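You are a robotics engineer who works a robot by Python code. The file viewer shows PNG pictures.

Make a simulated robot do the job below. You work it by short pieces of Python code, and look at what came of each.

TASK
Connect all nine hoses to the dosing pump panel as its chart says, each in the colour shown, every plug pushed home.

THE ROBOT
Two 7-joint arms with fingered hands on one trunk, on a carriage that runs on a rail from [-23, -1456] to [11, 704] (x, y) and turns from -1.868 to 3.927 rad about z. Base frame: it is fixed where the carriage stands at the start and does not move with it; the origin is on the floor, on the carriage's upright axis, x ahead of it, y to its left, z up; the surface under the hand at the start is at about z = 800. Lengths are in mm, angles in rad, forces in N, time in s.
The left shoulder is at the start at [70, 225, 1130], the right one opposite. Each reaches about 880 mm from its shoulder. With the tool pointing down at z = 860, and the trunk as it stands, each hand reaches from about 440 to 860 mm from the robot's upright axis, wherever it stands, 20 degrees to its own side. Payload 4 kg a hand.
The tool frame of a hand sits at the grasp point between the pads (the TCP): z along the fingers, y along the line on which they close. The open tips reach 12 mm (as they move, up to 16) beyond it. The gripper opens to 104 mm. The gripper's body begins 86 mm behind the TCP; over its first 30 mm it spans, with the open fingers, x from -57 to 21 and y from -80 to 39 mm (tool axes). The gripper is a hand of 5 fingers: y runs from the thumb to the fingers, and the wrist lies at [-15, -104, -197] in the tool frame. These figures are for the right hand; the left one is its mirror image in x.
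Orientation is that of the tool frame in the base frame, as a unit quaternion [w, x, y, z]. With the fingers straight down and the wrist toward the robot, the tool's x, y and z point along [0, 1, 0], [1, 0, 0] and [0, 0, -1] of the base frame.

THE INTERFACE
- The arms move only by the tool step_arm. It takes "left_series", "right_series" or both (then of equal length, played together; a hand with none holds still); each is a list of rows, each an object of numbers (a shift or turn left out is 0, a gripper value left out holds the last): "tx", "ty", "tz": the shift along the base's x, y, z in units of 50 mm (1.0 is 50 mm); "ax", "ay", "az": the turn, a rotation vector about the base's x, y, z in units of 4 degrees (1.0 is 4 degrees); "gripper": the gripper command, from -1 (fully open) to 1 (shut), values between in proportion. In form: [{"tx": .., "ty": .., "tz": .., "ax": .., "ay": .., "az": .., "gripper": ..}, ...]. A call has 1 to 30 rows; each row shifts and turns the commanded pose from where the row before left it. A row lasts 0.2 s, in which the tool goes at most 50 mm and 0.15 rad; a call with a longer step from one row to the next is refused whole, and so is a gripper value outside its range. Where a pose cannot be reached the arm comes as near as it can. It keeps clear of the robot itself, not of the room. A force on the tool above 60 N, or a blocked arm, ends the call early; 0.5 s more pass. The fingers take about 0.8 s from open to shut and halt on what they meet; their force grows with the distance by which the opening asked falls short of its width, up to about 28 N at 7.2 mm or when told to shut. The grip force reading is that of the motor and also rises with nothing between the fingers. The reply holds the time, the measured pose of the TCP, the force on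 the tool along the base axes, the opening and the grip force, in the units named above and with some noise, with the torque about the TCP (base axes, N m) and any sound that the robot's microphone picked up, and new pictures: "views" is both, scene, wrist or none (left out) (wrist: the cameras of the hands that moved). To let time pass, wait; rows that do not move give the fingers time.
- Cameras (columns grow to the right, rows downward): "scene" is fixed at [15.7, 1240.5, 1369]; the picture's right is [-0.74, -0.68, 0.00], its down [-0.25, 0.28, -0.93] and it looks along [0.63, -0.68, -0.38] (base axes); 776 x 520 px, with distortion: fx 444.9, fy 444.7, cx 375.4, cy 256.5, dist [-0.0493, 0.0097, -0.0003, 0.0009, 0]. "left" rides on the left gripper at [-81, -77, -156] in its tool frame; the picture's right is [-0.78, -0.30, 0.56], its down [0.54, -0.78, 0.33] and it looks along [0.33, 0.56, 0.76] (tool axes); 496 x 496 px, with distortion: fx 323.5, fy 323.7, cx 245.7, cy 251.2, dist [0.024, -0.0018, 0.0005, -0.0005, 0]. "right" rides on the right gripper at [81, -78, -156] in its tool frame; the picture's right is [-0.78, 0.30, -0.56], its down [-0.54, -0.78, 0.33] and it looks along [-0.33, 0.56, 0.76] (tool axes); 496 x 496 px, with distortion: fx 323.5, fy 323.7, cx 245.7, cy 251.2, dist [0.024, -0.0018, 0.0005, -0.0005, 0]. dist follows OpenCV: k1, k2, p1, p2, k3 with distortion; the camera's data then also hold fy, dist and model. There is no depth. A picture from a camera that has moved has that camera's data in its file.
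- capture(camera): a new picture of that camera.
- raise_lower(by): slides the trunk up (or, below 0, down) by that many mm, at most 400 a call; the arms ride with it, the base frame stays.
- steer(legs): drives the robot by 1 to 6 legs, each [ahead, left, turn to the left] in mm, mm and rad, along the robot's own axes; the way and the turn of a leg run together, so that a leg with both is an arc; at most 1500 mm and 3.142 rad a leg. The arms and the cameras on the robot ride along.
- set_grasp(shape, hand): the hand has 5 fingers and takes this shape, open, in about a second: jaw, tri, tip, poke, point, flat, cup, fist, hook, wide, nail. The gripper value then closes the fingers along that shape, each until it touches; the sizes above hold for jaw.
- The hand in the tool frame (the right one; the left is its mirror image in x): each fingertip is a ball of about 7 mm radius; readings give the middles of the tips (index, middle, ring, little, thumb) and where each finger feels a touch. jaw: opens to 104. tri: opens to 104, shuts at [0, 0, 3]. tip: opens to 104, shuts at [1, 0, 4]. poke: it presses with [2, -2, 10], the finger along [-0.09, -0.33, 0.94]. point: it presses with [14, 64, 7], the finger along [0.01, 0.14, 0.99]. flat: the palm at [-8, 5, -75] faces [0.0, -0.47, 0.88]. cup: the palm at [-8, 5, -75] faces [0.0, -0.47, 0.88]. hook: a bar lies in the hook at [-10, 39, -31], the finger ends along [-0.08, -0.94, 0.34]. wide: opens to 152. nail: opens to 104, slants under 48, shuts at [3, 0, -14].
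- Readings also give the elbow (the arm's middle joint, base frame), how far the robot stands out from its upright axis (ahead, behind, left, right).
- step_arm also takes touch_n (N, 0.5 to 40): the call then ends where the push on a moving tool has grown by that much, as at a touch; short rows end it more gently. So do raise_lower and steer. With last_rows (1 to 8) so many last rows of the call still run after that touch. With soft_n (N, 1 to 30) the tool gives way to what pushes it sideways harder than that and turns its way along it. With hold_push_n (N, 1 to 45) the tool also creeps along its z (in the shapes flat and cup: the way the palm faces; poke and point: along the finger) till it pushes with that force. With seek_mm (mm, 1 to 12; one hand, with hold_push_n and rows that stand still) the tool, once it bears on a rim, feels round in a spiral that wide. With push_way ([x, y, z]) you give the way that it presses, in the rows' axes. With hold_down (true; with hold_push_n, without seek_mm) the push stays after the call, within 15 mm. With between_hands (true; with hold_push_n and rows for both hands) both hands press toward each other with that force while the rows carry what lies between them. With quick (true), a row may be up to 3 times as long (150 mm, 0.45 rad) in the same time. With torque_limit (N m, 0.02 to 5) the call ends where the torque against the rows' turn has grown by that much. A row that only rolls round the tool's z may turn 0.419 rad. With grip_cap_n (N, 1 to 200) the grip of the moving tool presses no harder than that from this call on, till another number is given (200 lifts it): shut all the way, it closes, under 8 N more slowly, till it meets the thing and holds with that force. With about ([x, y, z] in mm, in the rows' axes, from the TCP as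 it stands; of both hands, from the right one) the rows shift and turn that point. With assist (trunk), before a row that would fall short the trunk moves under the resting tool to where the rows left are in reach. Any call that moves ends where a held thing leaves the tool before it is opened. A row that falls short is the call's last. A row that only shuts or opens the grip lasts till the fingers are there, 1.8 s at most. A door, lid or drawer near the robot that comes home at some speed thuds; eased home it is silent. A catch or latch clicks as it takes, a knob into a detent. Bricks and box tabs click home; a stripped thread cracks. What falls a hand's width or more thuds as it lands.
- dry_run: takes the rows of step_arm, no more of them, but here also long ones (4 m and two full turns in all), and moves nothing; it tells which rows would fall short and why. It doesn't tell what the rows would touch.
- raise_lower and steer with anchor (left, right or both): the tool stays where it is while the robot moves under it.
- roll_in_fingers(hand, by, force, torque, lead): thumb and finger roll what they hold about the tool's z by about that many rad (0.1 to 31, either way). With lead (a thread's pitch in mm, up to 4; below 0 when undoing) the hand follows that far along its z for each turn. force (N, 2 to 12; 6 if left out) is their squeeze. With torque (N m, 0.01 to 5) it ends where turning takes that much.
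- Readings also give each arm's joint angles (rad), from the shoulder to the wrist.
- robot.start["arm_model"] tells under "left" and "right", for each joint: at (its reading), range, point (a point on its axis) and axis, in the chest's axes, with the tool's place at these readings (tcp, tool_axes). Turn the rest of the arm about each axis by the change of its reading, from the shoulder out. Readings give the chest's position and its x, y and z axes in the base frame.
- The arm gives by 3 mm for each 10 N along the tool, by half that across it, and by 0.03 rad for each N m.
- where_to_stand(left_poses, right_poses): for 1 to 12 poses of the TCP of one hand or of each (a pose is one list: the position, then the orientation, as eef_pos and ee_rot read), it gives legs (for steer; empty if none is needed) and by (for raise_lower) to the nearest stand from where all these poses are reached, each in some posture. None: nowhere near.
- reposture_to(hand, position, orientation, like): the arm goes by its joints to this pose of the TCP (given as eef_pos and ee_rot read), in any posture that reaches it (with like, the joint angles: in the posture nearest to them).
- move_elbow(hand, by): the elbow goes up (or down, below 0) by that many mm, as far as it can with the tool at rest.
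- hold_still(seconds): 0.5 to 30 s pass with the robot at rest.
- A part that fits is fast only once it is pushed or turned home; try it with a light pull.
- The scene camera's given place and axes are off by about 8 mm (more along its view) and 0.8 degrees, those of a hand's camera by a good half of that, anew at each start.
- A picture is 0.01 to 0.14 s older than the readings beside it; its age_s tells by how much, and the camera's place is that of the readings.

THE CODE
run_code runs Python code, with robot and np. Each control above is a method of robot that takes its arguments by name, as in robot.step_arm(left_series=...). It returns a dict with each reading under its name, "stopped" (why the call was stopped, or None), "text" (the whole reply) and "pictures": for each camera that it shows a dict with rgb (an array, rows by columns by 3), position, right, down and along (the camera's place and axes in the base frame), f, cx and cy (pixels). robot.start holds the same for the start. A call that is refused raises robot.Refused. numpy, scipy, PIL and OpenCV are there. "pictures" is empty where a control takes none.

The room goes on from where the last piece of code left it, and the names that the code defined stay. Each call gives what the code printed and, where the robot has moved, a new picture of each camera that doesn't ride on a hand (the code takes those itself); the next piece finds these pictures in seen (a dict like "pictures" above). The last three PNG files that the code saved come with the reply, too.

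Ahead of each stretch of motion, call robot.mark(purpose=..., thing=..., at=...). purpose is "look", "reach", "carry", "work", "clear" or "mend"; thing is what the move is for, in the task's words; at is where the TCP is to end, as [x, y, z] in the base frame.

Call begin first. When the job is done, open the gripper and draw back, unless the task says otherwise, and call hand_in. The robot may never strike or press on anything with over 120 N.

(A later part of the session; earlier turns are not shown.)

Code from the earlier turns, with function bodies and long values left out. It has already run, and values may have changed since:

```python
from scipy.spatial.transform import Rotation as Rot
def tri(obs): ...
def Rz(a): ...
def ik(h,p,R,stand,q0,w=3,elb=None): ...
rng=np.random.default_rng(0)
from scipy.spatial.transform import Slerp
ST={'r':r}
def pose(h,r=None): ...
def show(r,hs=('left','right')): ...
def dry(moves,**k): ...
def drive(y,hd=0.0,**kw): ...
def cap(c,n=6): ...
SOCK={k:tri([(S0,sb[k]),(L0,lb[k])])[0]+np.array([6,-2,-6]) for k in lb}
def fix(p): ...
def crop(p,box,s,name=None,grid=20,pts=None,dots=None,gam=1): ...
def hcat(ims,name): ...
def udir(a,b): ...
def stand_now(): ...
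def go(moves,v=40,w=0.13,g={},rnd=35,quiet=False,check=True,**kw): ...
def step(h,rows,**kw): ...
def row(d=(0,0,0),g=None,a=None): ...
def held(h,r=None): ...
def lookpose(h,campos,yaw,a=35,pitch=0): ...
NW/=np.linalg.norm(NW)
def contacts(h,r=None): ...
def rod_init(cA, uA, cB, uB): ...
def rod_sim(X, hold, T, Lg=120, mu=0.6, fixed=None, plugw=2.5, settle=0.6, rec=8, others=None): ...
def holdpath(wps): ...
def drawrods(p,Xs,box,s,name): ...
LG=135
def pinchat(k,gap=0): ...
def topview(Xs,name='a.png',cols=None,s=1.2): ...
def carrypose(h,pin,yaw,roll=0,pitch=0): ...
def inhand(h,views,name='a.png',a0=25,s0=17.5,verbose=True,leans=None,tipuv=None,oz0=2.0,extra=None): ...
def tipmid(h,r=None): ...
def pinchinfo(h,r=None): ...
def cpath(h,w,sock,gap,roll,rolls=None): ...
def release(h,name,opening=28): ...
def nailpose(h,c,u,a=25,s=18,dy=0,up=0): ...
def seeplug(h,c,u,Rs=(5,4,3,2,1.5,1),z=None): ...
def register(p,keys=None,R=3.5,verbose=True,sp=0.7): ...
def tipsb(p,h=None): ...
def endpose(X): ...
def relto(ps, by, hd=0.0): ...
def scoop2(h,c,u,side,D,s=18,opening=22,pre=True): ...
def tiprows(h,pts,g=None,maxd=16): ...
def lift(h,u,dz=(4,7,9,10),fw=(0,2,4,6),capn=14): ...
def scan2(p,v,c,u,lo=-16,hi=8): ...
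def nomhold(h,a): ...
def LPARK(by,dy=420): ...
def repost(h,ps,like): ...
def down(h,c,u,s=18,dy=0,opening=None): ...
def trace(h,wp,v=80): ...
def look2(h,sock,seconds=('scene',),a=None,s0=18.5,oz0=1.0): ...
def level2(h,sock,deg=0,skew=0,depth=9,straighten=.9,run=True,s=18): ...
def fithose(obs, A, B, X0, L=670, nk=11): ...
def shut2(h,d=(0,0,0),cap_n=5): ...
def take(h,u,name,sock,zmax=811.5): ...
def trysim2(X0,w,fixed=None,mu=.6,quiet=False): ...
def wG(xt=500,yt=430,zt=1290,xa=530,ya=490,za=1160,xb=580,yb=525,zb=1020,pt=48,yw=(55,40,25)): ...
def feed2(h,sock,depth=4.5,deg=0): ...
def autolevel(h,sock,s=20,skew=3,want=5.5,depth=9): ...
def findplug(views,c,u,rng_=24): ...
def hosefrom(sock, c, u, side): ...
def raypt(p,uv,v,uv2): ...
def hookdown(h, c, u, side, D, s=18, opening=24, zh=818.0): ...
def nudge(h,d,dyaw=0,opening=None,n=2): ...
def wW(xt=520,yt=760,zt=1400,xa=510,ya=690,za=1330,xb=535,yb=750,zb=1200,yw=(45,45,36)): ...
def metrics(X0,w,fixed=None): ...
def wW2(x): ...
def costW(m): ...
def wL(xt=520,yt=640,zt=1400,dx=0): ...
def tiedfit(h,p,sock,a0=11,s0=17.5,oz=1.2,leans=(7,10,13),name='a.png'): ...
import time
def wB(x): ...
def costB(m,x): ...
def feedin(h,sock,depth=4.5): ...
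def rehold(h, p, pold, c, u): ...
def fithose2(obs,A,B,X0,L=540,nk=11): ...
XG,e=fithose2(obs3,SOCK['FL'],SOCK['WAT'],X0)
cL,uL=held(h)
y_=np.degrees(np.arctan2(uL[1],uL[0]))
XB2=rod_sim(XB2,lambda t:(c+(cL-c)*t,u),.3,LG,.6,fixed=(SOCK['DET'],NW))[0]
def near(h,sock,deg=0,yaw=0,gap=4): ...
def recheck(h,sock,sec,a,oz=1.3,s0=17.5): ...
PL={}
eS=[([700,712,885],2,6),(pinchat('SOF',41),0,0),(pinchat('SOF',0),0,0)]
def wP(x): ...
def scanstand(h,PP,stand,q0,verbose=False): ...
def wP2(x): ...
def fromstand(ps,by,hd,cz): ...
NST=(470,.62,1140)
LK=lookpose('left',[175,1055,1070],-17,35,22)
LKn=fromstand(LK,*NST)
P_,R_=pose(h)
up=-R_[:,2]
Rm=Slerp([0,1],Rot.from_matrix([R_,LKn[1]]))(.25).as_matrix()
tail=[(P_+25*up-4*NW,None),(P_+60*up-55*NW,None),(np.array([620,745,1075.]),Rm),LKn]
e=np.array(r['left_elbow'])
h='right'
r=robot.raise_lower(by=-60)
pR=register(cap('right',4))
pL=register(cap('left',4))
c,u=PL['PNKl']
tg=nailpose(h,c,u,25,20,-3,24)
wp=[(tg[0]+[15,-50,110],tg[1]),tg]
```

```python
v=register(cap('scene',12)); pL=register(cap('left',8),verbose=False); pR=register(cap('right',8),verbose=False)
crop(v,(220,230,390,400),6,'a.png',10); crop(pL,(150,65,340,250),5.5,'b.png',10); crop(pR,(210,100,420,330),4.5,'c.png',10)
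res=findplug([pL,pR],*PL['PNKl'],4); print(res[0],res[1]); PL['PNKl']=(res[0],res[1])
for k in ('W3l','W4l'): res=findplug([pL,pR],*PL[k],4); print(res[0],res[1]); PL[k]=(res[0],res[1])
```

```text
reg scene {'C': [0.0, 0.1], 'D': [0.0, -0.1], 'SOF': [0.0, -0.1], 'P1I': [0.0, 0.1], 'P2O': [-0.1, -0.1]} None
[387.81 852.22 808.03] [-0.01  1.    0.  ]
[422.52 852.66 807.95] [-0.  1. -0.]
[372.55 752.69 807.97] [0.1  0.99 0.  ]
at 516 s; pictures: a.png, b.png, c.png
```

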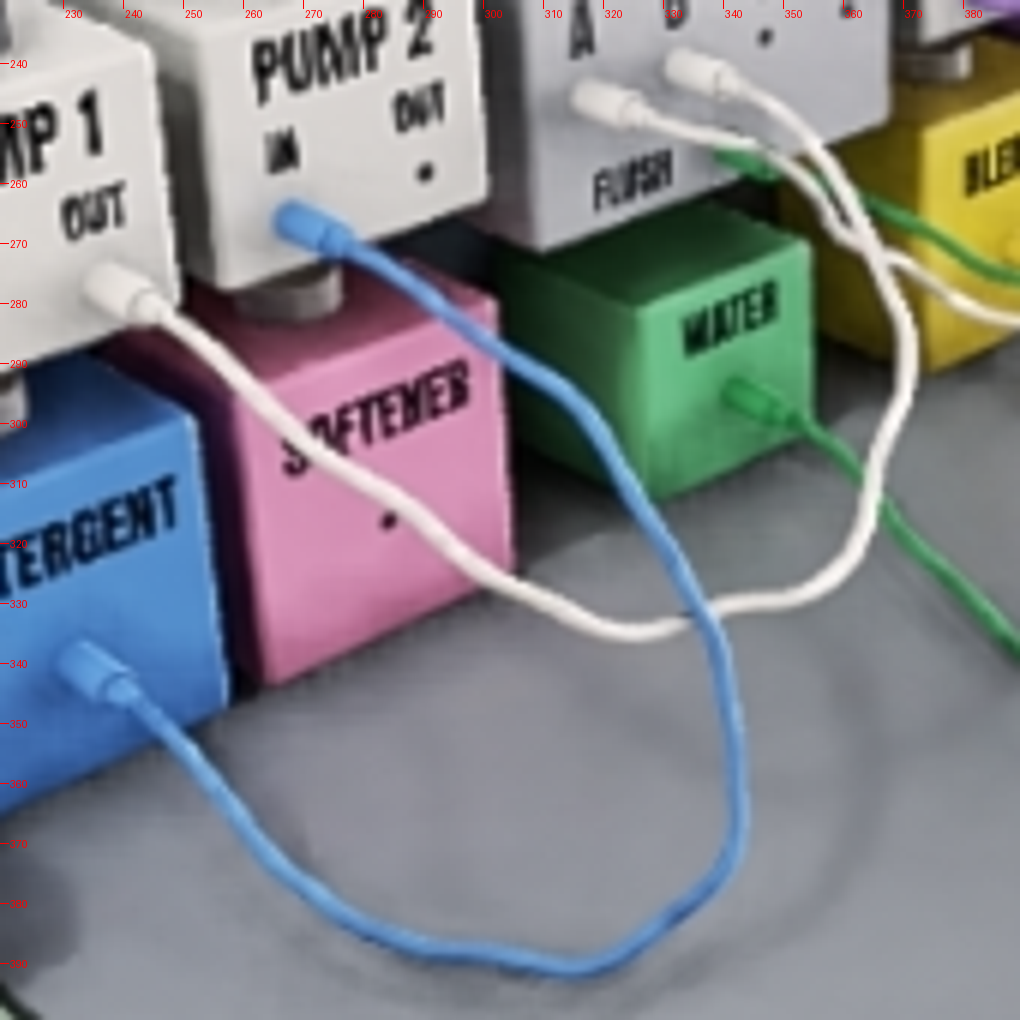

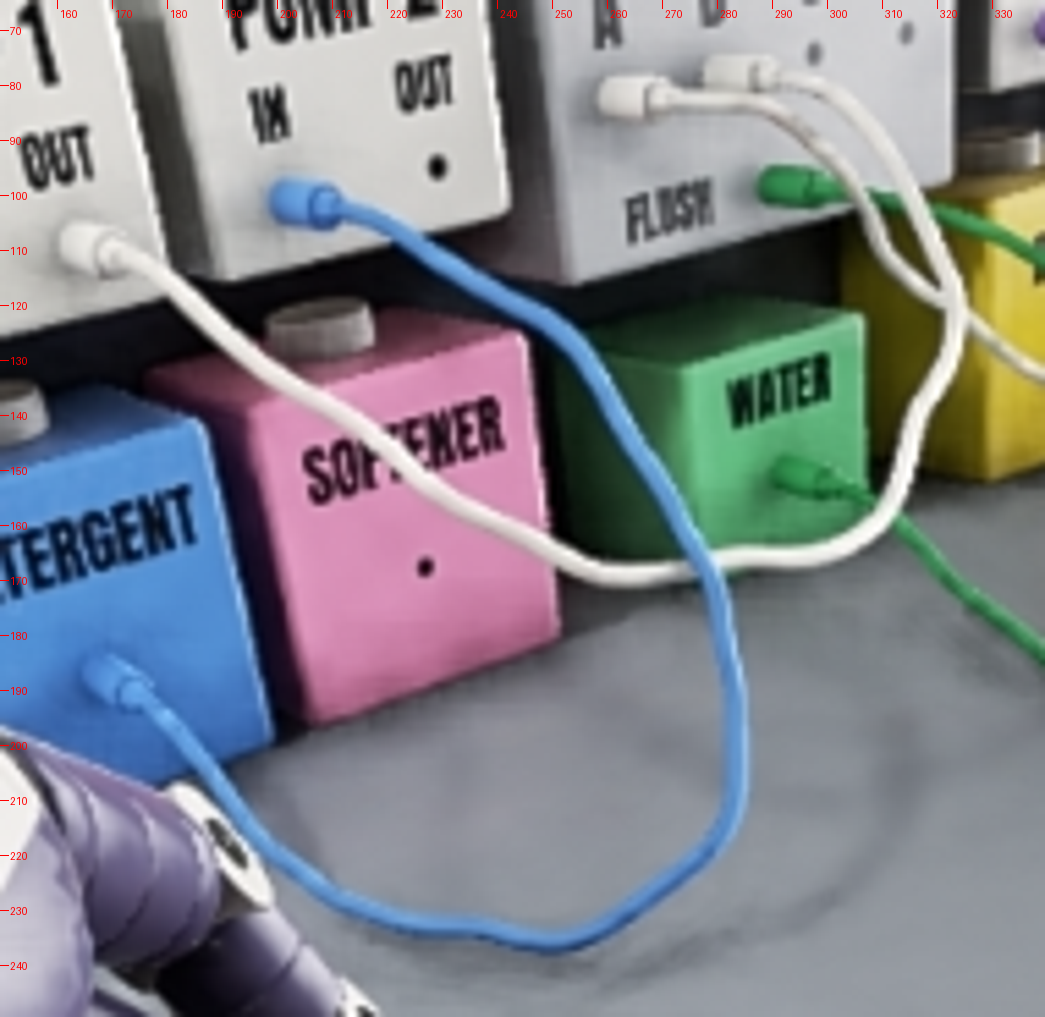

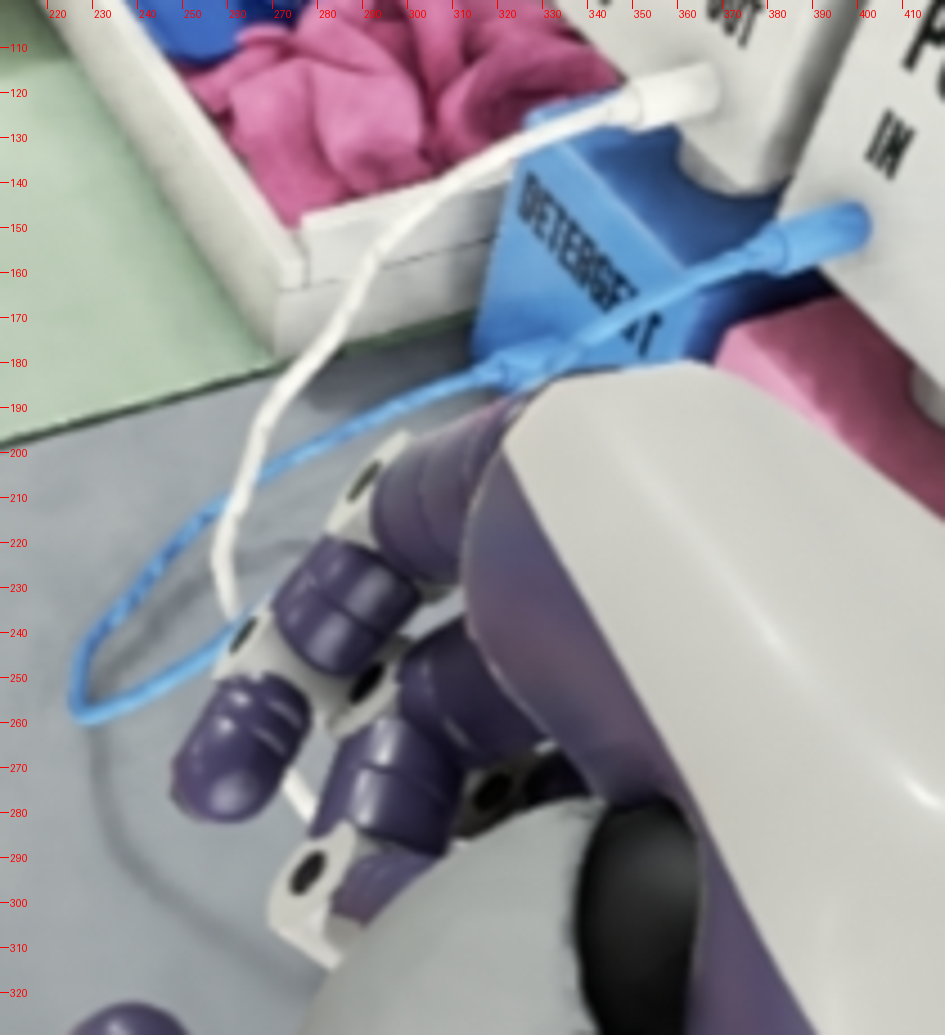

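```python
def pts(s,o,L): return [(o[0]+a/s-.5,o[1]+b/s-.5) for a,b in L]
oW=[(v,pts(6,(220,230),[(190,335),(250,390),(310,450),(390,500),(460,560),(540,600),(630,632),(720,610),(800,597),(860,545),(878,470),(905,380),(895,300),(860,220),(810,135),(760,95)])),
    (pL,pts(5.5,(150,65),[(160,285),(230,345),(320,398),(400,455),(480,515),(560,558),(630,575),(740,558),(830,550),(890,510),(915,430),(955,330),(935,240),(890,150),(820,87)])),
    (pR,pts(4.5,(210,100),[(580,118),(500,155),(430,205),(370,265),(325,345),(270,405),(240,490),(222,560),(232,610),(295,795)]))]
oB=[(v,pts(6,(220,230),[(390,270),(470,330),(560,385),(620,470),(680,570),(725,670),(742,780),(725,870),(660,925),(580,968),(500,955),(420,945),(330,908),(260,850),(190,760)])),
    (pL,pts(5.5,(150,65),[(400,235),(480,290),(560,330),(620,410),(680,520),(720,610),(740,730),(728,830),(660,890),(560,943),(480,930),(400,920),(320,885),(250,830),(190,750)])),
    (pR,pts(4.5,(210,100),[(720,270),(640,315),(570,350),(420,405),(320,442),(220,505),(150,575),(95,640),(80,700),(100,715),(170,680),(220,645)]))]
t=np.linspace(0,1,40)
X0=np.c_[745-170*np.sin(np.pi*t)**.7,827-261*t,990-130*np.sin(np.pi*t)]; XW2f,e=fithose2(oW,SOCK['P1O'],SOCK['B'],X0); print(e,XW2f[::8].round().tolist())
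X0=XB2.copy(); X0=trysim2(XB2,[(XB2[0]-18*uL,y_,1)]+[([500,440,905],y_,10),([495,530,1030],-64,20),([570,685,1065],-22,15),([685,748,1008],0,5),(pinchat('P2I',0),0,0)],(SOCK['DET'],NW),quiet=True)[0][2:-2]
XBf,e=fithose2(oB,SOCK['P2I'],SOCK['DET'],X0); print(e,XBf[::8].round().tolist())
hcat([drawrods(v,[XW2f,XBf],(220,230,390,400),3.5,None),drawrods(pL,[XW2f,XBf],(150,65,340,250),3,None),drawrods(pR,[XW2f,XBf],(210,100,420,330),2.5,None)],'a.png'); topview([XW2f,XBf,XG],'b.png')
```

```text
0.5615217475992871 [[745.0, 828.0, 987.0], [707.0, 829.0, 978.0], [672.0, 823.0, 963.0], [641.0, 808.0, 944.0], [609.0, 791.0, 919.0], [590.0, 766.0, 903.0], [580.0, 731.0, 898.0], [567.0, 698.0, 897.0], [567.0, 674.0, 916.0], [582.0, 652.0, 939.0], [601.0, 623.0, 935.0], [625.0, 597.0, 936.0], [652.0, 582.0, 953.0], [679.0, 573.0, 974.0], [711.0, 568.0, 990.0]]
0.5103972485730268 [[744.0, 752.0, 986.0], [709.0, 750.0, 978.0], [672.0, 747.0, 969.0], [638.0, 744.0, 959.0], [612.0, 740.0, 935.0], [588.0, 740.0, 907.0], [564.0, 746.0, 881.0], [546.0, 759.0, 853.0], [544.0, 783.0, 829.0], [559.0, 812.0, 816.0], [585.0, 832.0, 814.0], [615.0, 849.0, 818.0], [648.0, 861.0, 825.0], [682.0, 860.0, 835.0], [716.0, 858.0, 845.0]]
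at 516 s; pictures: a.png, b.png
```

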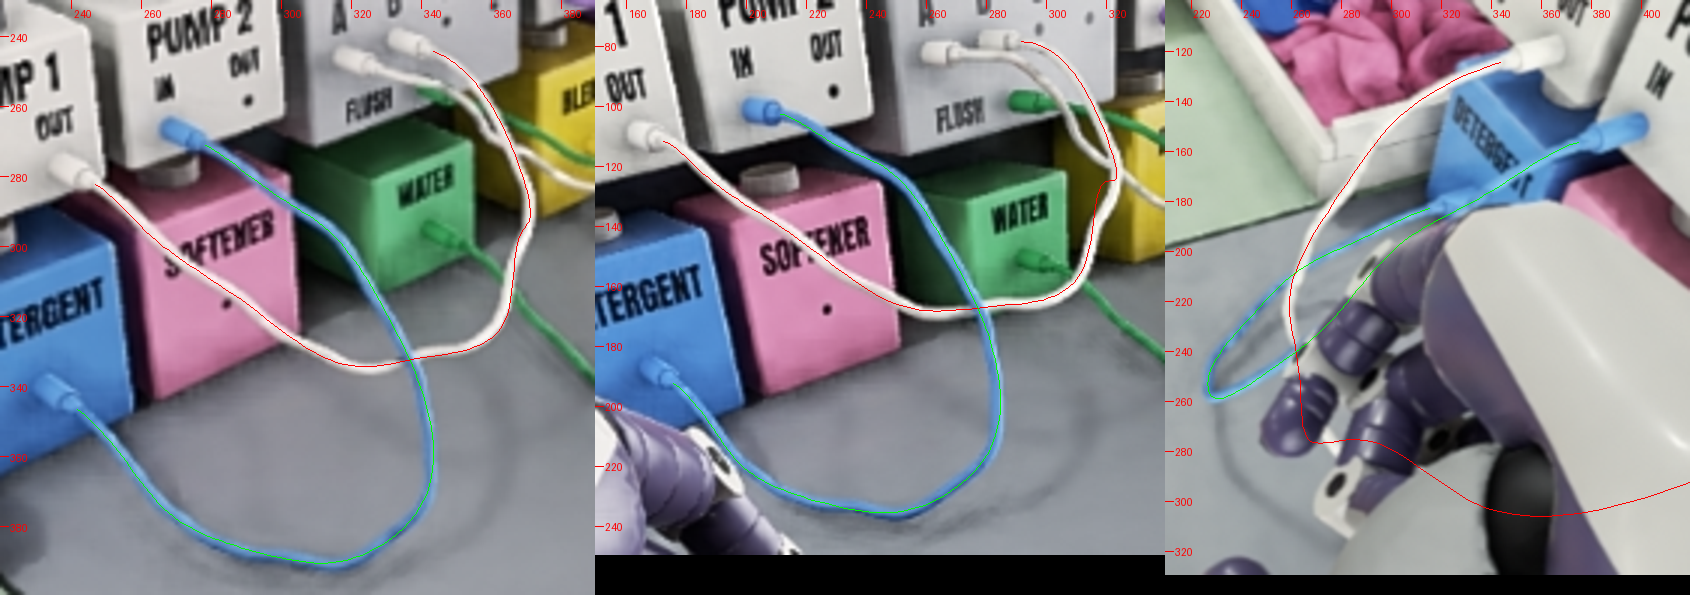

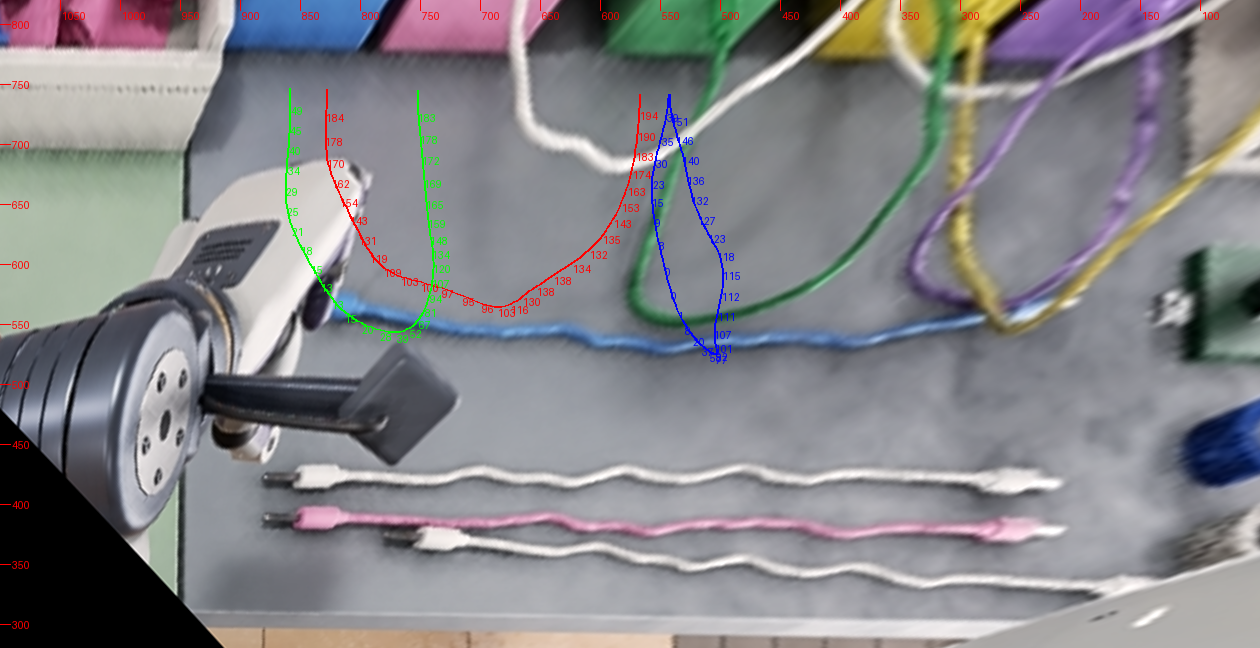

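```python
c,u=PL['PNKl']; tg=nailpose(h,c,u,25,20,-3,24); wp=[(tg[0]+[15,-50,110],tg[1]),tg]
robot.mark(purpose="reach",thing="pink hose",at=tg[0].round().tolist())
r=go({h:wp},g={h:24}); c,u,p=seeplug(h,c,u); print(tipmid(h))
```

```text
right [387.6 837.8 818.3] F [-0.9 -0.4  0.3] w 24.1 gf 0.1 q [ 1.64  0.   -2.11  1.77 -2.35  1.34 -0.35] elb [ 464.  532. 1156.]
  | right joints allow a turn about the tool's z of: [4.189, -0.698]
  err [2.06 1.34 0.59] 0.1
plug [390.57 852.68 808.  ] [0.04 1.   0.  ] yaw 87.7 [0.61] [51] tips [406.55 834.02 832.08] [368.07 832.56 832.99]
[387.31 833.29 832.53]
at 519 s; pictures: scene, a.png
```

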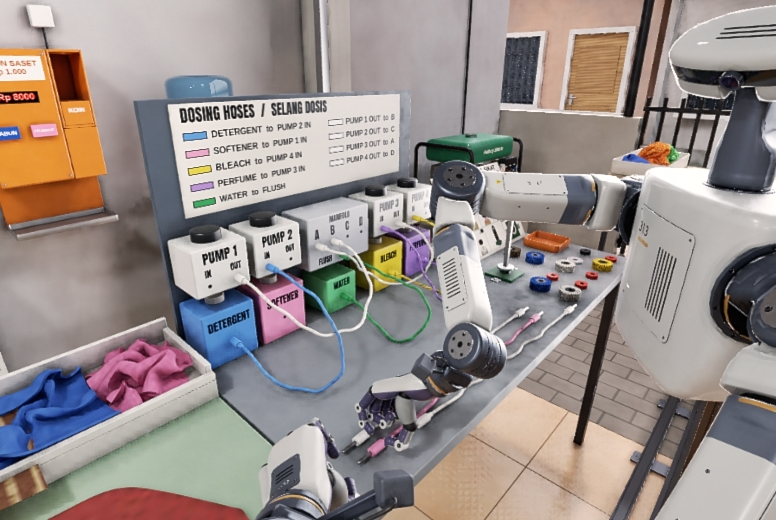

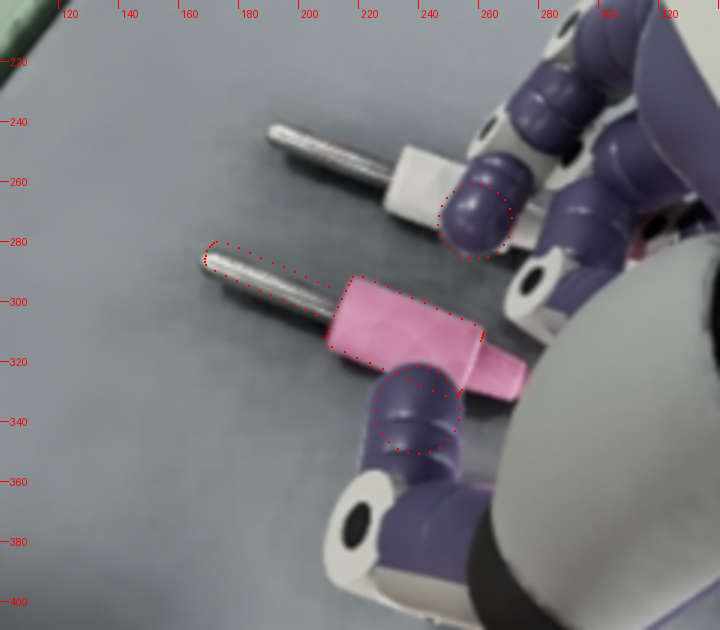

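```python
u=udir(np.radians(90.5),0); c=np.array([390.3,852.7,808])
b=hookdown(h,c,u,1,18,20); print(b,tipmid(h))
c,u,p=seeplug(h,c+[-18,0,0],udir(np.radians(94),0))
```

```text
  tips [391.2 831.9 809.9] [352.3 830.  811.9] touch [None, None, None, None, None] F [-0.2, -0.4, 0.4] w 23.3 gf 0.1 []
[372.48 832.51 808.  ] [371.75 830.94 810.89]
plug [373.97 851.34 808.  ] [-0.04  1.    0.  ] yaw 92.4 [0.65] [57] tips [391.24 831.93 809.89] [352.27 829.96 811.89]
at 521 s; pictures: scene, a.png
```

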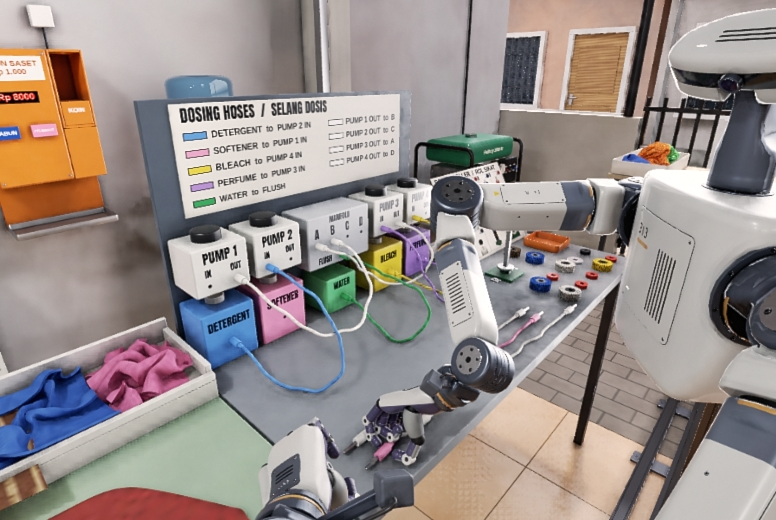

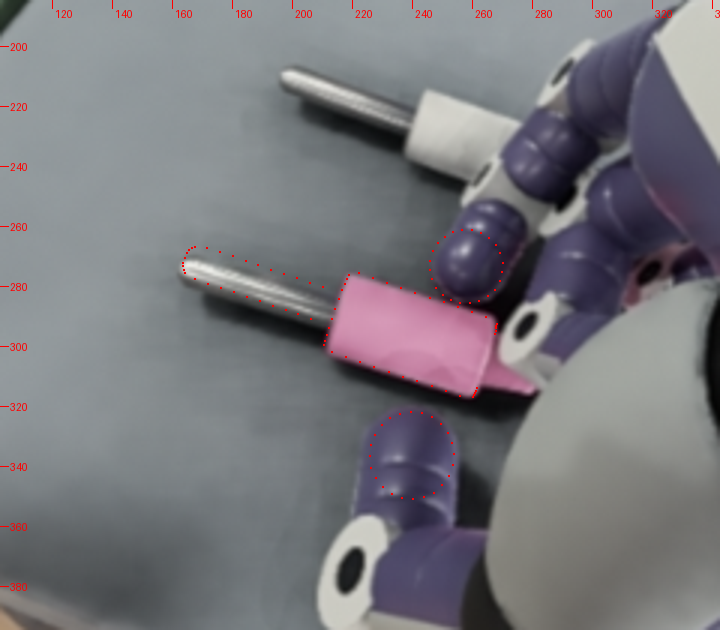

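```python
u=udir(np.radians(94.5),0)
r=step(h,nudge(h,[2,1,-1.5],3)+[row((0,0,-1.6))]*4,touch_n=3); contacts(h); p=take(h,u,'pink hose','SOF')
```

```text
tips [393.8 833.8 808. ] [355. 830. 810.] touch [None, [379.0, 815.9, 811.5], None, None, None] F [-0.6, -0.1, 1.0] w 23.3 gf 0.1 ["stopped in row 6 (right hand): the force on the tool changed by as much as was asked; the commanded pose now lies on the row's line, as far along as the tool got"]
  tips [384.4 833.4 808.6] [359.2 830.1 809.4] touch [[380.9, 831.5, 807.4], None, None, None, [363.8, 831.3, 808.4]] F [-0.5, -0.1, 3.4] w 10.3 gf 5.0 []
 mid [371.81 831.73 808.97]
  tips [380.7 845.9 834.8] [356.9 842.7 835.7] touch [[377.5, 843.9, 835.0], None, None, None, [362.2, 843.9, 835.7]] F [0.8, 0.1, 0.3] w 9.5 gf 6.4 []
  alts [(58.9, 22.0, 1.5), (58.9, 22.0, 1.5), (58.9, 22.0, 1.5), (58.9, 22.0, 1.5), (58.8, 22.0, 1.6), (58.7, 22.1, 1.6)]
tip [362.31 892.84 836.42] pitch 3.2 yaw 99.3 | lean,skew,grip,oy,oz [21.97 -5.97 19.72  1.41  1.54]
  pinch: out [-0.3  0.1] tips [  3.8  10.5 -13.4] [  2.5 -13.4 -14.9] w 9.5 gf 6.4
at 526 s; pictures: scene, a.png
```

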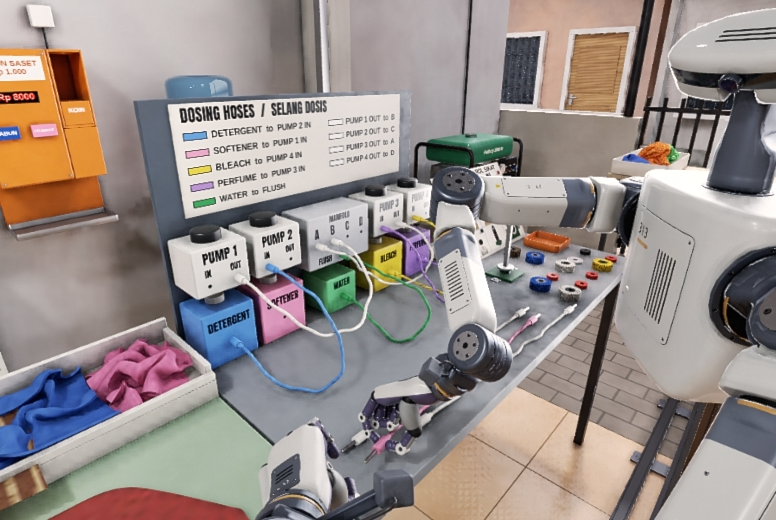

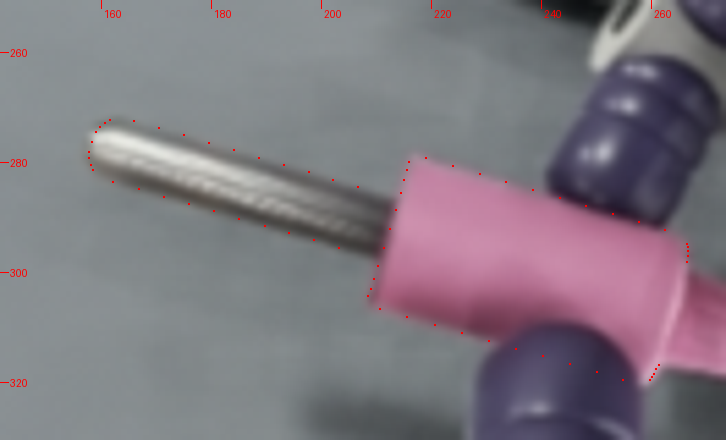

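```python
cL,uL=held(h); pin=cL-18*uL
XP=rod_init(cL*[1,1,0]+[0,0,808],uL,np.array([380,255.,808]),np.array([0,-1.,0])); XP[3:,0]+=np.interp(np.arange(3,32),[3,6,31],[5,12,0]); XP=rod_sim(XP,lambda t:(cL,uL),.3,LG,.6,settle=.3)[0]
def segd(X,a,b):
    d=b-a; t=np.clip((X-a)@d/(d@d),0,1); return np.linalg.norm(a+t[:,None]*d-X,axis=1).min()
def armhose(h,w,fr,rolls=None,every=2):
    f,T=holdpath(w); q=np.array(ST['r'][h+'_joint angles']); Tt=T+.3
    for i in range(0,len(fr),every):
        X=fr[i]; u=X[0]-X[1]; u/=np.linalg.norm(u); pn=X[0]-18*u; rl=0 if rolls is None else rolls(pn)
        ps=carrypose(h,pn,np.degrees(np.arctan2(u[1],u[0])),rl,np.degrees(np.arcsin(u[2]))); q,e,m_,pts=ik(h,*ps,stand_now(),q)
        print(pn.round(),'end',X[-1].round(),'m %.2f e %.0f'%(m_,e),q.round(1),'elb',pts[3].round(),'d up %.0f fore %.0f'%(segd(X[4:],pts[1],pts[3]),segd(X[4:],pts[3],pts[5])))
w1=[(pin,99,3),([388,825,960],92,20),([438,705,1220],84,42),([458,520,1440],72,54),([470,480,1458],70,57),([503,450,1455],68,57)]
m=metrics(XP,w1); print('ym %.1f'%m['ym']); armhose(h,w1,m['fr'])
wp=cpath(h,w1[1:],None,0,0); dry({h:wp},v=34)
```

```text
ym 2.0
[370. 846. 834.] end [377. 256. 804.] m 0.42 e 0 [ 1.6  0.  -2.   1.8 -2.4  1.4 -0.5] elb [ 464.  528. 1130.] d up 328 fore 203
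[377. 838. 885.] end [377. 256. 804.] m 0.47 e 0 [ 1.7  0.1 -2.   1.9 -2.4  1.4 -0.3] elb [ 474.  511. 1171.] d up 357 fore 205
[385. 829. 937.] end [380. 262. 804.] m 0.48 e 0 [ 1.8  0.1 -2.   2.  -2.4  1.4 -0.2] elb [ 478.  492. 1210.] d up 375 fore 205
[393. 813. 986.] end [382. 270. 804.] m 0.42 e 0 [ 1.9  0.2 -2.   2.1 -2.4  1.4 -0.1] elb [ 482.  466. 1245.] d up 384 fore 206
[ 402.  791. 1034.] end [384. 273. 804.] m 0.33 e 0 [ 2.   0.3 -1.9  2.2 -2.3  1.4 -0.1] elb [ 486.  430. 1271.] d up 387 fore 206
[ 411.  769. 1081.] end [386. 281. 804.] m 0.26 e 0 [ 2.1  0.4 -1.9  2.3 -2.3  1.4 -0.1] elb [ 488.  391. 1289.] d up 389 fore 207
[ 420.  747. 1128.] end [387. 292. 804.] m 0.21 e 0 [ 2.1  0.5 -1.8  2.3 -2.2  1.4 -0.1] elb [ 489.  352. 1299.] d up 383 fore 207
[ 429.  725. 1176.] end [388. 308. 804.] m 0.18 e 0 [ 2.2  0.6 -1.7  2.3 -2.2  1.5 -0.1] elb [ 488.  315. 1304.] d up 371 fore 207
[ 438.  703. 1222.] end [389. 323. 804.] m 0.18 e 0 [ 2.2  0.7 -1.6  2.3 -2.1  1.5 -0.2] elb [ 484.  282. 1305.] d up 357 fore 206
[ 442.  669. 1263.] end [390. 332. 804.] m 0.17 e 0 [ 2.3  0.8 -1.5  2.3 -2.   1.5 -0.3] elb [ 476.  247. 1306.] d up 338 fore 207
[ 446.  635. 1304.] end [392. 343. 804.] m 0.18 e 0 [ 2.3  0.9 -1.4  2.3 -1.9  1.6 -0.3] elb [ 467.  217. 1304.] d up 316 fore 207
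[ 449.  601. 1344.] end [396. 368. 804.] m 0.22 e 0 [ 2.4  0.9 -1.4  2.3 -1.9  1.6 -0.4] elb [ 459.  194. 1301.] d up 295 fore 207
[ 453.  567. 1384.] end [410. 430. 806.] m 0.28 e 0 [ 2.4  1.  -1.3  2.2 -1.8  1.7 -0.5] elb [ 450.  175. 1299.] d up 277 fore 206
[ 457.  533. 1424.] end [425. 479. 834.] m 0.30 e 0 [ 2.5  1.  -1.2  2.2 -1.8  1.7 -0.6] elb [ 442.  162. 1299.] d up 275 fore 205
[ 467.  491. 1453.] end [434. 488. 861.] m 0.27 e 0 [ 2.5  1.1 -1.2  2.1 -1.8  1.7 -0.6] elb [ 437.  145. 1287.] d up 266 fore 203
[ 500.  453. 1455.] end [439. 475. 867.] m 0.28 e 0 [ 2.4  1.2 -1.1  2.1 -1.8  1.7 -0.7] elb [ 437.  125. 1259.] d up 259 fore 201
[ 503.  450. 1455.] end [457. 448. 865.] m 0.28 e 0 [ 2.4  1.2 -1.1  2.1 -1.8  1.7 -0.8] elb [ 437.  123. 1256.] d up 257 fore 201
26 rows: every row is in reach
right fingertips at the last pose, as now bent (base frame): [[515.0, 445.0, 1455.0], [482.0, 409.0, 1453.0], [476.0, 400.0, 1438.0], [471.0, 395.0, 1428.0], [491.0, 453.0, 1456.0]]
at 526 s; pictures: scene
```

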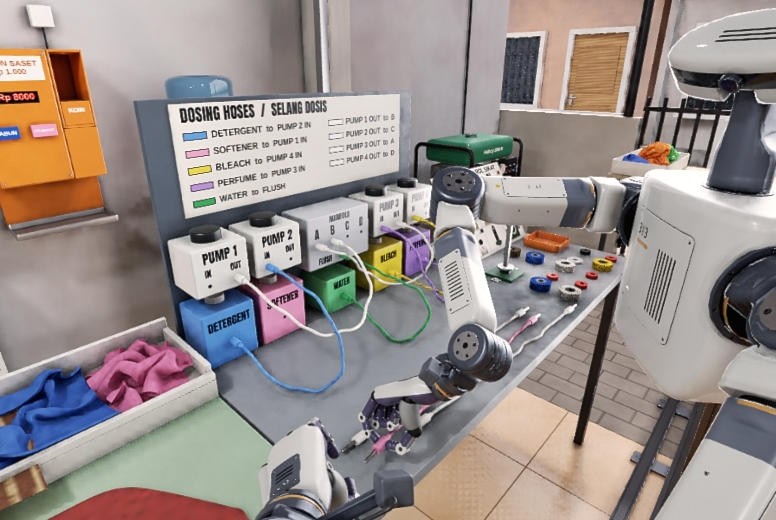

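```python
w1=[(pin,99,3),([388,825,960],92,20),([438,700,1215],84,42),([448,565,1355],76,52),([456,470,1432],71,56),([478,450,1457],69,57),([503,445,1455],68,57)]
m=metrics(XP,w1); print('ym %.1f'%m['ym'],m['tr'][18::2].round().tolist())
wp=cpath(h,w1[1:],None,0,0); robot.mark(purpose="carry",thing="pink hose",at=wp[-1][0].round().tolist())
r=go({h:wp},v=34,g={h:0},grip_cap_n=14); pinchinfo(h)
ims=[]
for i in range(4):
    v=fix(cap('scene',1)); ims.append(crop(v,(390,20,560,380),2,None,50))
hcat(ims,'a.png'); pL=fix(cap('left',2)); crop(pL,(250,0,496,300),3,'b.png',20)
```

```text
ym 1.6 [[389.0, 320.0, 804.0], [389.0, 325.0, 804.0], [392.0, 339.0, 804.0], [399.0, 374.0, 804.0], [416.0, 433.0, 814.0], [428.0, 452.0, 845.0], [435.0, 443.0, 867.0], [453.0, 425.0, 865.0]]
right [ 511.9  455.5 1451.1] F [-0.8 -0.3 -0.6] w 9.0 gf 6.4 q [ 2.52  1.2  -1.22  2.07 -1.79  1.69 -0.76] elb [ 431.  118. 1256.]
  | right_touch: [[3.7, 5.7, -13.1], -, -, -, [3.4, -7.4, -14.1]]
  | right joints allow a turn about the tool's z of: [4.189, -1.571]
  err [4.49 0.36 2.52] 0.34
  pinch: out [0.9 0.4] tips [  3.9  10.3 -14. ] [  3.4 -13.9 -14.5] w 9.0 gf 6.4
at 533 s; pictures: scene, a.png, b.png
```

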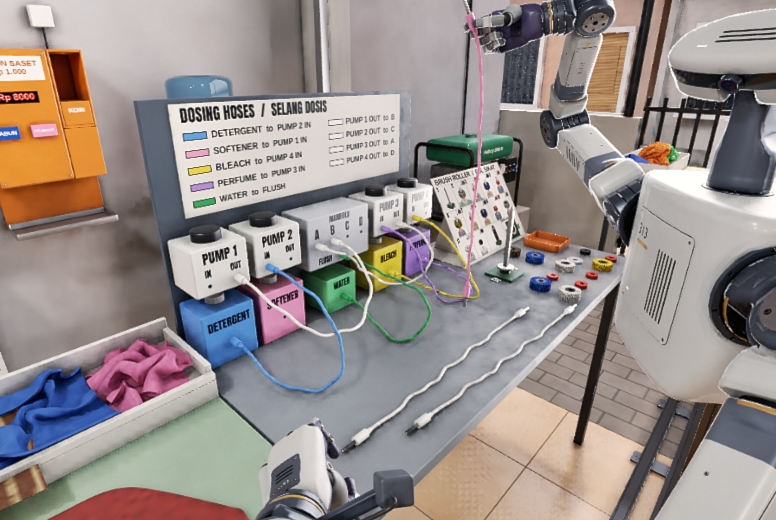

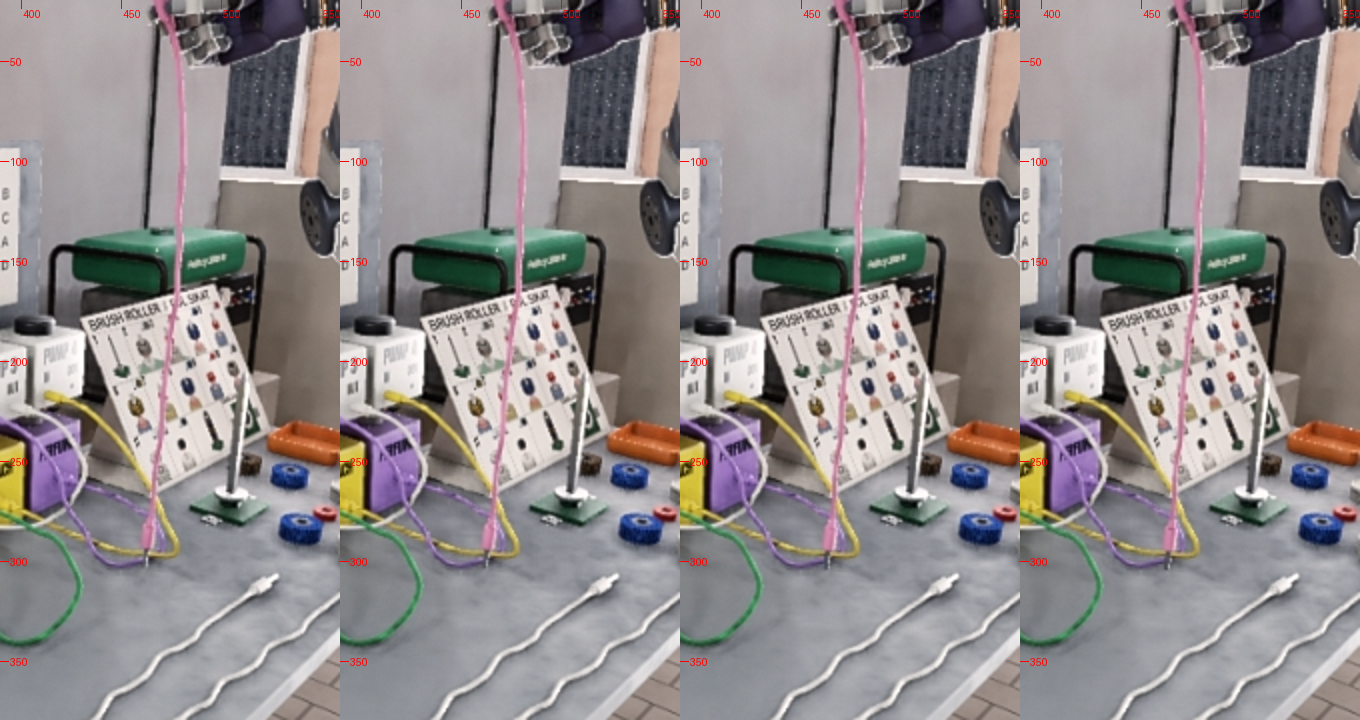

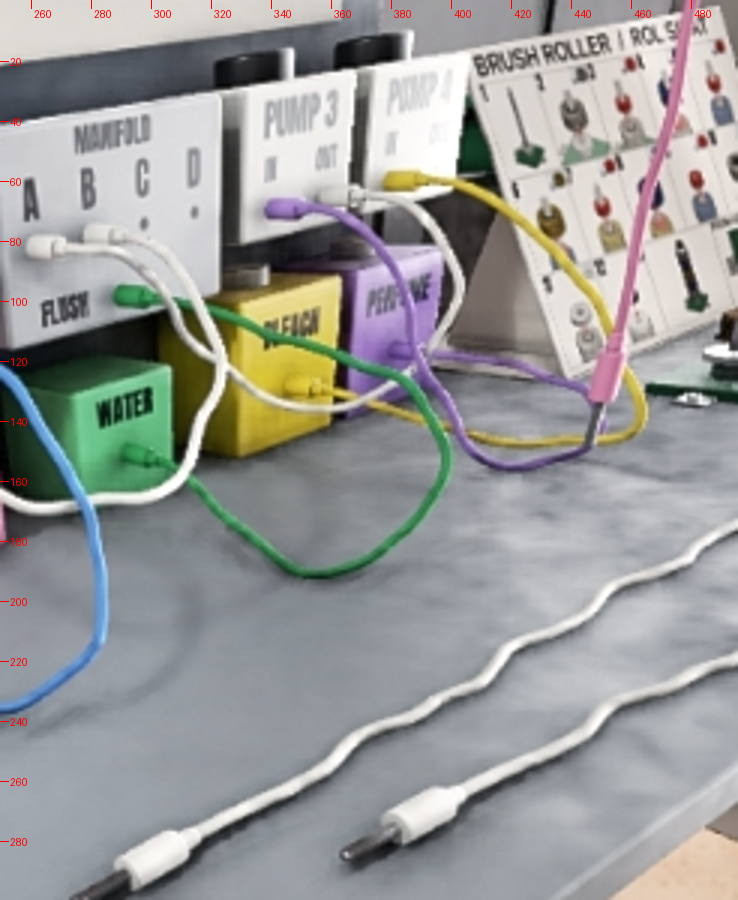

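```python
print(tri([(v,(463.5,303)),(pL,(446.5,147))]))
cL,uL=held(h); pin=cL-18*uL; y_=np.degrees(np.arctan2(uL[1],uL[0])); p_=np.degrees(np.arcsin(uL[2])); print(pin,y_,p_)
XH=rod_sim(m['X'],lambda t:(cL,uL),.1,LG,.6,settle=3)[0]; print(XH[-1])
p=fix(cap(h,3)); c,u=inhand(h,[p],a0=15,s0=19.7,oz0=1.5)
```

```text
(array([513.34, 379.69, 846.22]), array([1.38, 1.38]))
[ 507.47  445.39 1457.55] 68.44772322232738 56.80544955315125
[491.05 404.07 866.01]
  alts [(50.8, 15.7, 2.2), (50.7, 15.6, 2.3), (50.3, 15.8, 2.2), (50.3, 15.8, 2.2), (48.0, 15.8, 2.4), (47.1, 15.9, 2.3)]
tip [ 518.57  464.54 1500.19] pitch 62.7 yaw 58.6 | lean,skew,grip,oy,oz [15.75 -1.37 19.7   1.12  2.16]
at 534 s; pictures: a.png
```

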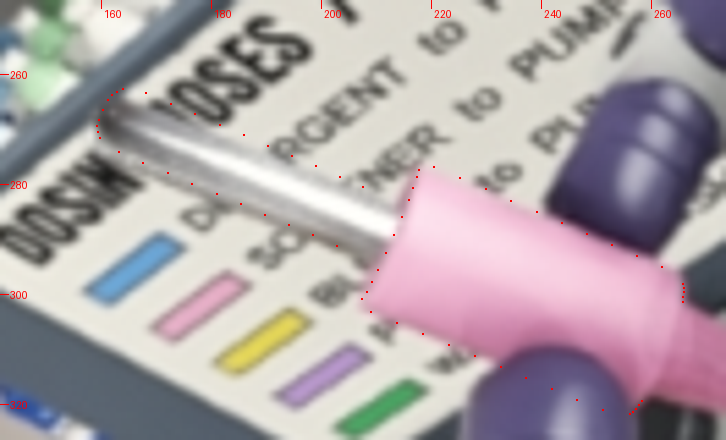

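```python
def metrics2(X0,w,mu,fixed=None):
    f,T=holdpath(w); X,Mx,fr=rod_sim(X0,f,T,LG,mu,fixed=fixed,rec=32,settle=.3); A=np.concatenate(fr); low=A[A[:,2]<814]
    from scipy.ndimage import uniform_filter1d as uf
    M=np.array([b for a,b in Mx])/1000; mz=uf(M[:,2],3); U=np.array([(x[-1]-x[-8]) for x in fr]); U/=np.linalg.norm(U,axis=1)[:,None]
    return dict(X=X,fr=fr,ym=np.abs(mz[3:]).max(),ye=mz[-1],minx=low[:,0].min(),end=X[-1],yaw=endpose(X)[1],tr=np.array([x[-1] for x in fr]))
def wD(x):
    return [(pin,y_,p_),([x[0],x[1],1410],x[2],55),(list(x[3:6]),x[6],48),(list(x[7:10]),x[10],38),(list(x[11:14]),x[14],24),([685,707,990],x[15],12)]+eS
XH2=XH.copy(); XH2[:,0]+=np.linspace(0,1,32)**2*15; XH2[:,1]-=np.linspace(0,1,32)**2*15
def costD(x):
    k=0; ms=[]
    for X0_,mu in ((XH,.45),(XH2,.8)):
        m=metrics2(X0_,wD(x),mu); ms.append(m)
        k+=max(m['ym']-15,0)**2/9+((m['end'][0]-485)/10)**2+(max(340-m['end'][1],0)/25)**2+(max(445-m['minx'],0)/10)**2+((m['yaw']+85)/15)**2
    return k,ms
x=np.array([505,480,66, 508,560,1370,62, 530,660,1250,48, 600,700,1110,25, 8.]); sg_=np.array([10,20,4, 12,20,20,5, 15,20,25,6, 15,12,25,6, 3.])
k,ms=costD(x); best=(k,x,ms); t0=time.time(); print(k,[(round(m['ym'],1),m['end'].round().tolist(),m['yaw']) for m in ms])
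while time.time()-t0<240:
    x=best[1]+sg_*rng.normal(size=len(sg_))*(rng.random(len(sg_))<.4); x[12]=min(x[12],715); x[13]=max(x[13],1060); x[15]=np.clip(x[15],0,12)
    k,ms=costD(x)
    if k<best[0]: best=(k,x,ms); print('%.2f'%k,x.round().tolist(),[(round(m['ym'],1),round(m['minx']),m['end'].round().tolist(),m['yaw']) for m in ms])
topview([m['X'] for m in best[2]]+[m['tr'] for m in best[2]]+[XW2f,XBf,XG])
```

```text
52.187398389515664 [(np.float64(16.7), [433.0, 365.0, 804.0], -86), (np.float64(21.5), [479.0, 398.0, 804.0], -66)]
29.34 [505.0, 480.0, 66.0, 508.0, 560.0, 1370.0, 65.0, 557.0, 660.0, 1250.0, 48.0, 568.0, 700.0, 1110.0, 29.0, 8.0] [(np.float64(15.0), 425, [450.0, 341.0, 804.0], -86), (np.float64(22.9), 424, [483.0, 396.0, 804.0], -66)]
27.52 [505.0, 480.0, 66.0, 508.0, 560.0, 1370.0, 65.0, 557.0, 660.0, 1242.0, 46.0, 557.0, 711.0, 1104.0, 29.0, 8.0] [(np.float64(13.9), 426, [450.0, 338.0, 804.0], -86), (np.float64(21.8), 423, [482.0, 395.0, 804.0], -66)]
24.92 [512.0, 480.0, 66.0, 508.0, 553.0, 1370.0, 65.0, 557.0, 660.0, 1242.0, 46.0, 557.0, 715.0, 1104.0, 29.0, 10.0] [(np.float64(13.9), 427, [453.0, 338.0, 804.0], -86), (np.float64(22.0), 424, [485.0, 393.0, 804.0], -66)]
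20.45 [512.0, 480.0, 70.0, 497.0, 529.0, 1370.0, 63.0, 592.0, 660.0, 1242.0, 46.0, 557.0, 715.0, 1104.0, 29.0, 12.0] [(np.float64(12.9), 438, [465.0, 323.0, 804.0], -85), (np.float64(25.3), 434, [495.0, 384.0, 804.0], -65)]
18.94 [523.0, 480.0, 70.0, 497.0, 548.0, 1370.0, 66.0, 592.0, 642.0, 1232.0, 46.0, 557.0, 715.0, 1104.0, 29.0, 12.0] [(np.float64(13.6), 435, [463.0, 328.0, 804.0], -85), (np.float64(23.4), 428, [491.0, 389.0, 804.0], -65)]
18.00 [523.0, 442.0, 70.0, 503.0, 552.0, 1370.0, 66.0, 592.0, 642.0, 1275.0, 46.0, 541.0, 715.0, 1104.0, 25.0, 12.0] [(np.float64(10.7), 442, [477.0, 320.0, 804.0], -83), (np.float64(24.6), 438, [504.0, 380.0, 804.0], -63)]
14.88 [523.0, 454.0, 71.0, 507.0, 552.0, 1370.0, 68.0, 569.0, 642.0, 1268.0, 46.0, 541.0, 715.0, 1104.0, 25.0, 11.0] [(np.float64(11.4), 435, [467.0, 327.0, 804.0], -84), (np.float64(21.8), 430, [495.0, 385.0, 804.0], -64)]
14.33 [523.0, 454.0, 67.0, 529.0, 552.0, 1361.0, 68.0, 569.0, 642.0, 1272.0, 49.0, 541.0, 712.0, 1104.0, 25.0, 11.0] [(np.float64(11.3), 440, [474.0, 323.0, 804.0], -83), (np.float64(23.2), 435, [499.0, 381.0, 804.0], -64)]
12.89 [521.0, 454.0, 67.0, 529.0, 552.0, 1361.0, 66.0, 569.0, 621.0, 1272.0, 49.0, 562.0, 713.0, 1072.0, 17.0, 11.0] [(np.float64(13.3), 439, [469.0, 322.0, 804.0], -84), (np.float64(21.9), 432, [494.0, 381.0, 804.0], -65)]
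12.61 [522.0, 450.0, 67.0, 519.0, 560.0, 1348.0, 66.0, 569.0, 627.0, 1272.0, 49.0, 556.0, 713.0, 1080.0, 23.0, 11.0] [(np.float64(11.6), 455, [500.0, 310.0, 804.0], -80), (np.float64(21.7), 431, [492.0, 379.0, 804.0], -66)]
12.04 [522.0, 450.0, 67.0, 520.0, 571.0, 1348.0, 64.0, 569.0, 627.0, 1281.0, 49.0, 556.0, 703.0, 1080.0, 21.0, 11.0] [(np.float64(14.1), 441, [471.0, 319.0, 804.0], -85), (np.float64(21.7), 432, [494.0, 379.0, 804.0], -65)]
8.64 [522.0, 450.0, 59.0, 520.0, 549.0, 1348.0, 63.0, 569.0, 615.0, 1281.0, 60.0, 556.0, 695.0, 1080.0, 16.0, 11.0] [(np.float64(13.1), 453, [491.0, 310.0, 804.0], -81), (np.float64(19.1), 427, [486.0, 378.0, 804.0], -67)]
8.37 [522.0, 450.0, 59.0, 520.0, 549.0, 1348.0, 63.0, 569.0, 615.0, 1281.0, 55.0, 537.0, 688.0, 1080.0, 16.0, 10.0] [(np.float64(12.5), 448, [491.0, 308.0, 804.0], -82), (np.float64(17.7), 425, [486.0, 377.0, 804.0], -67)]
at 534 s; pictures: a.png
```

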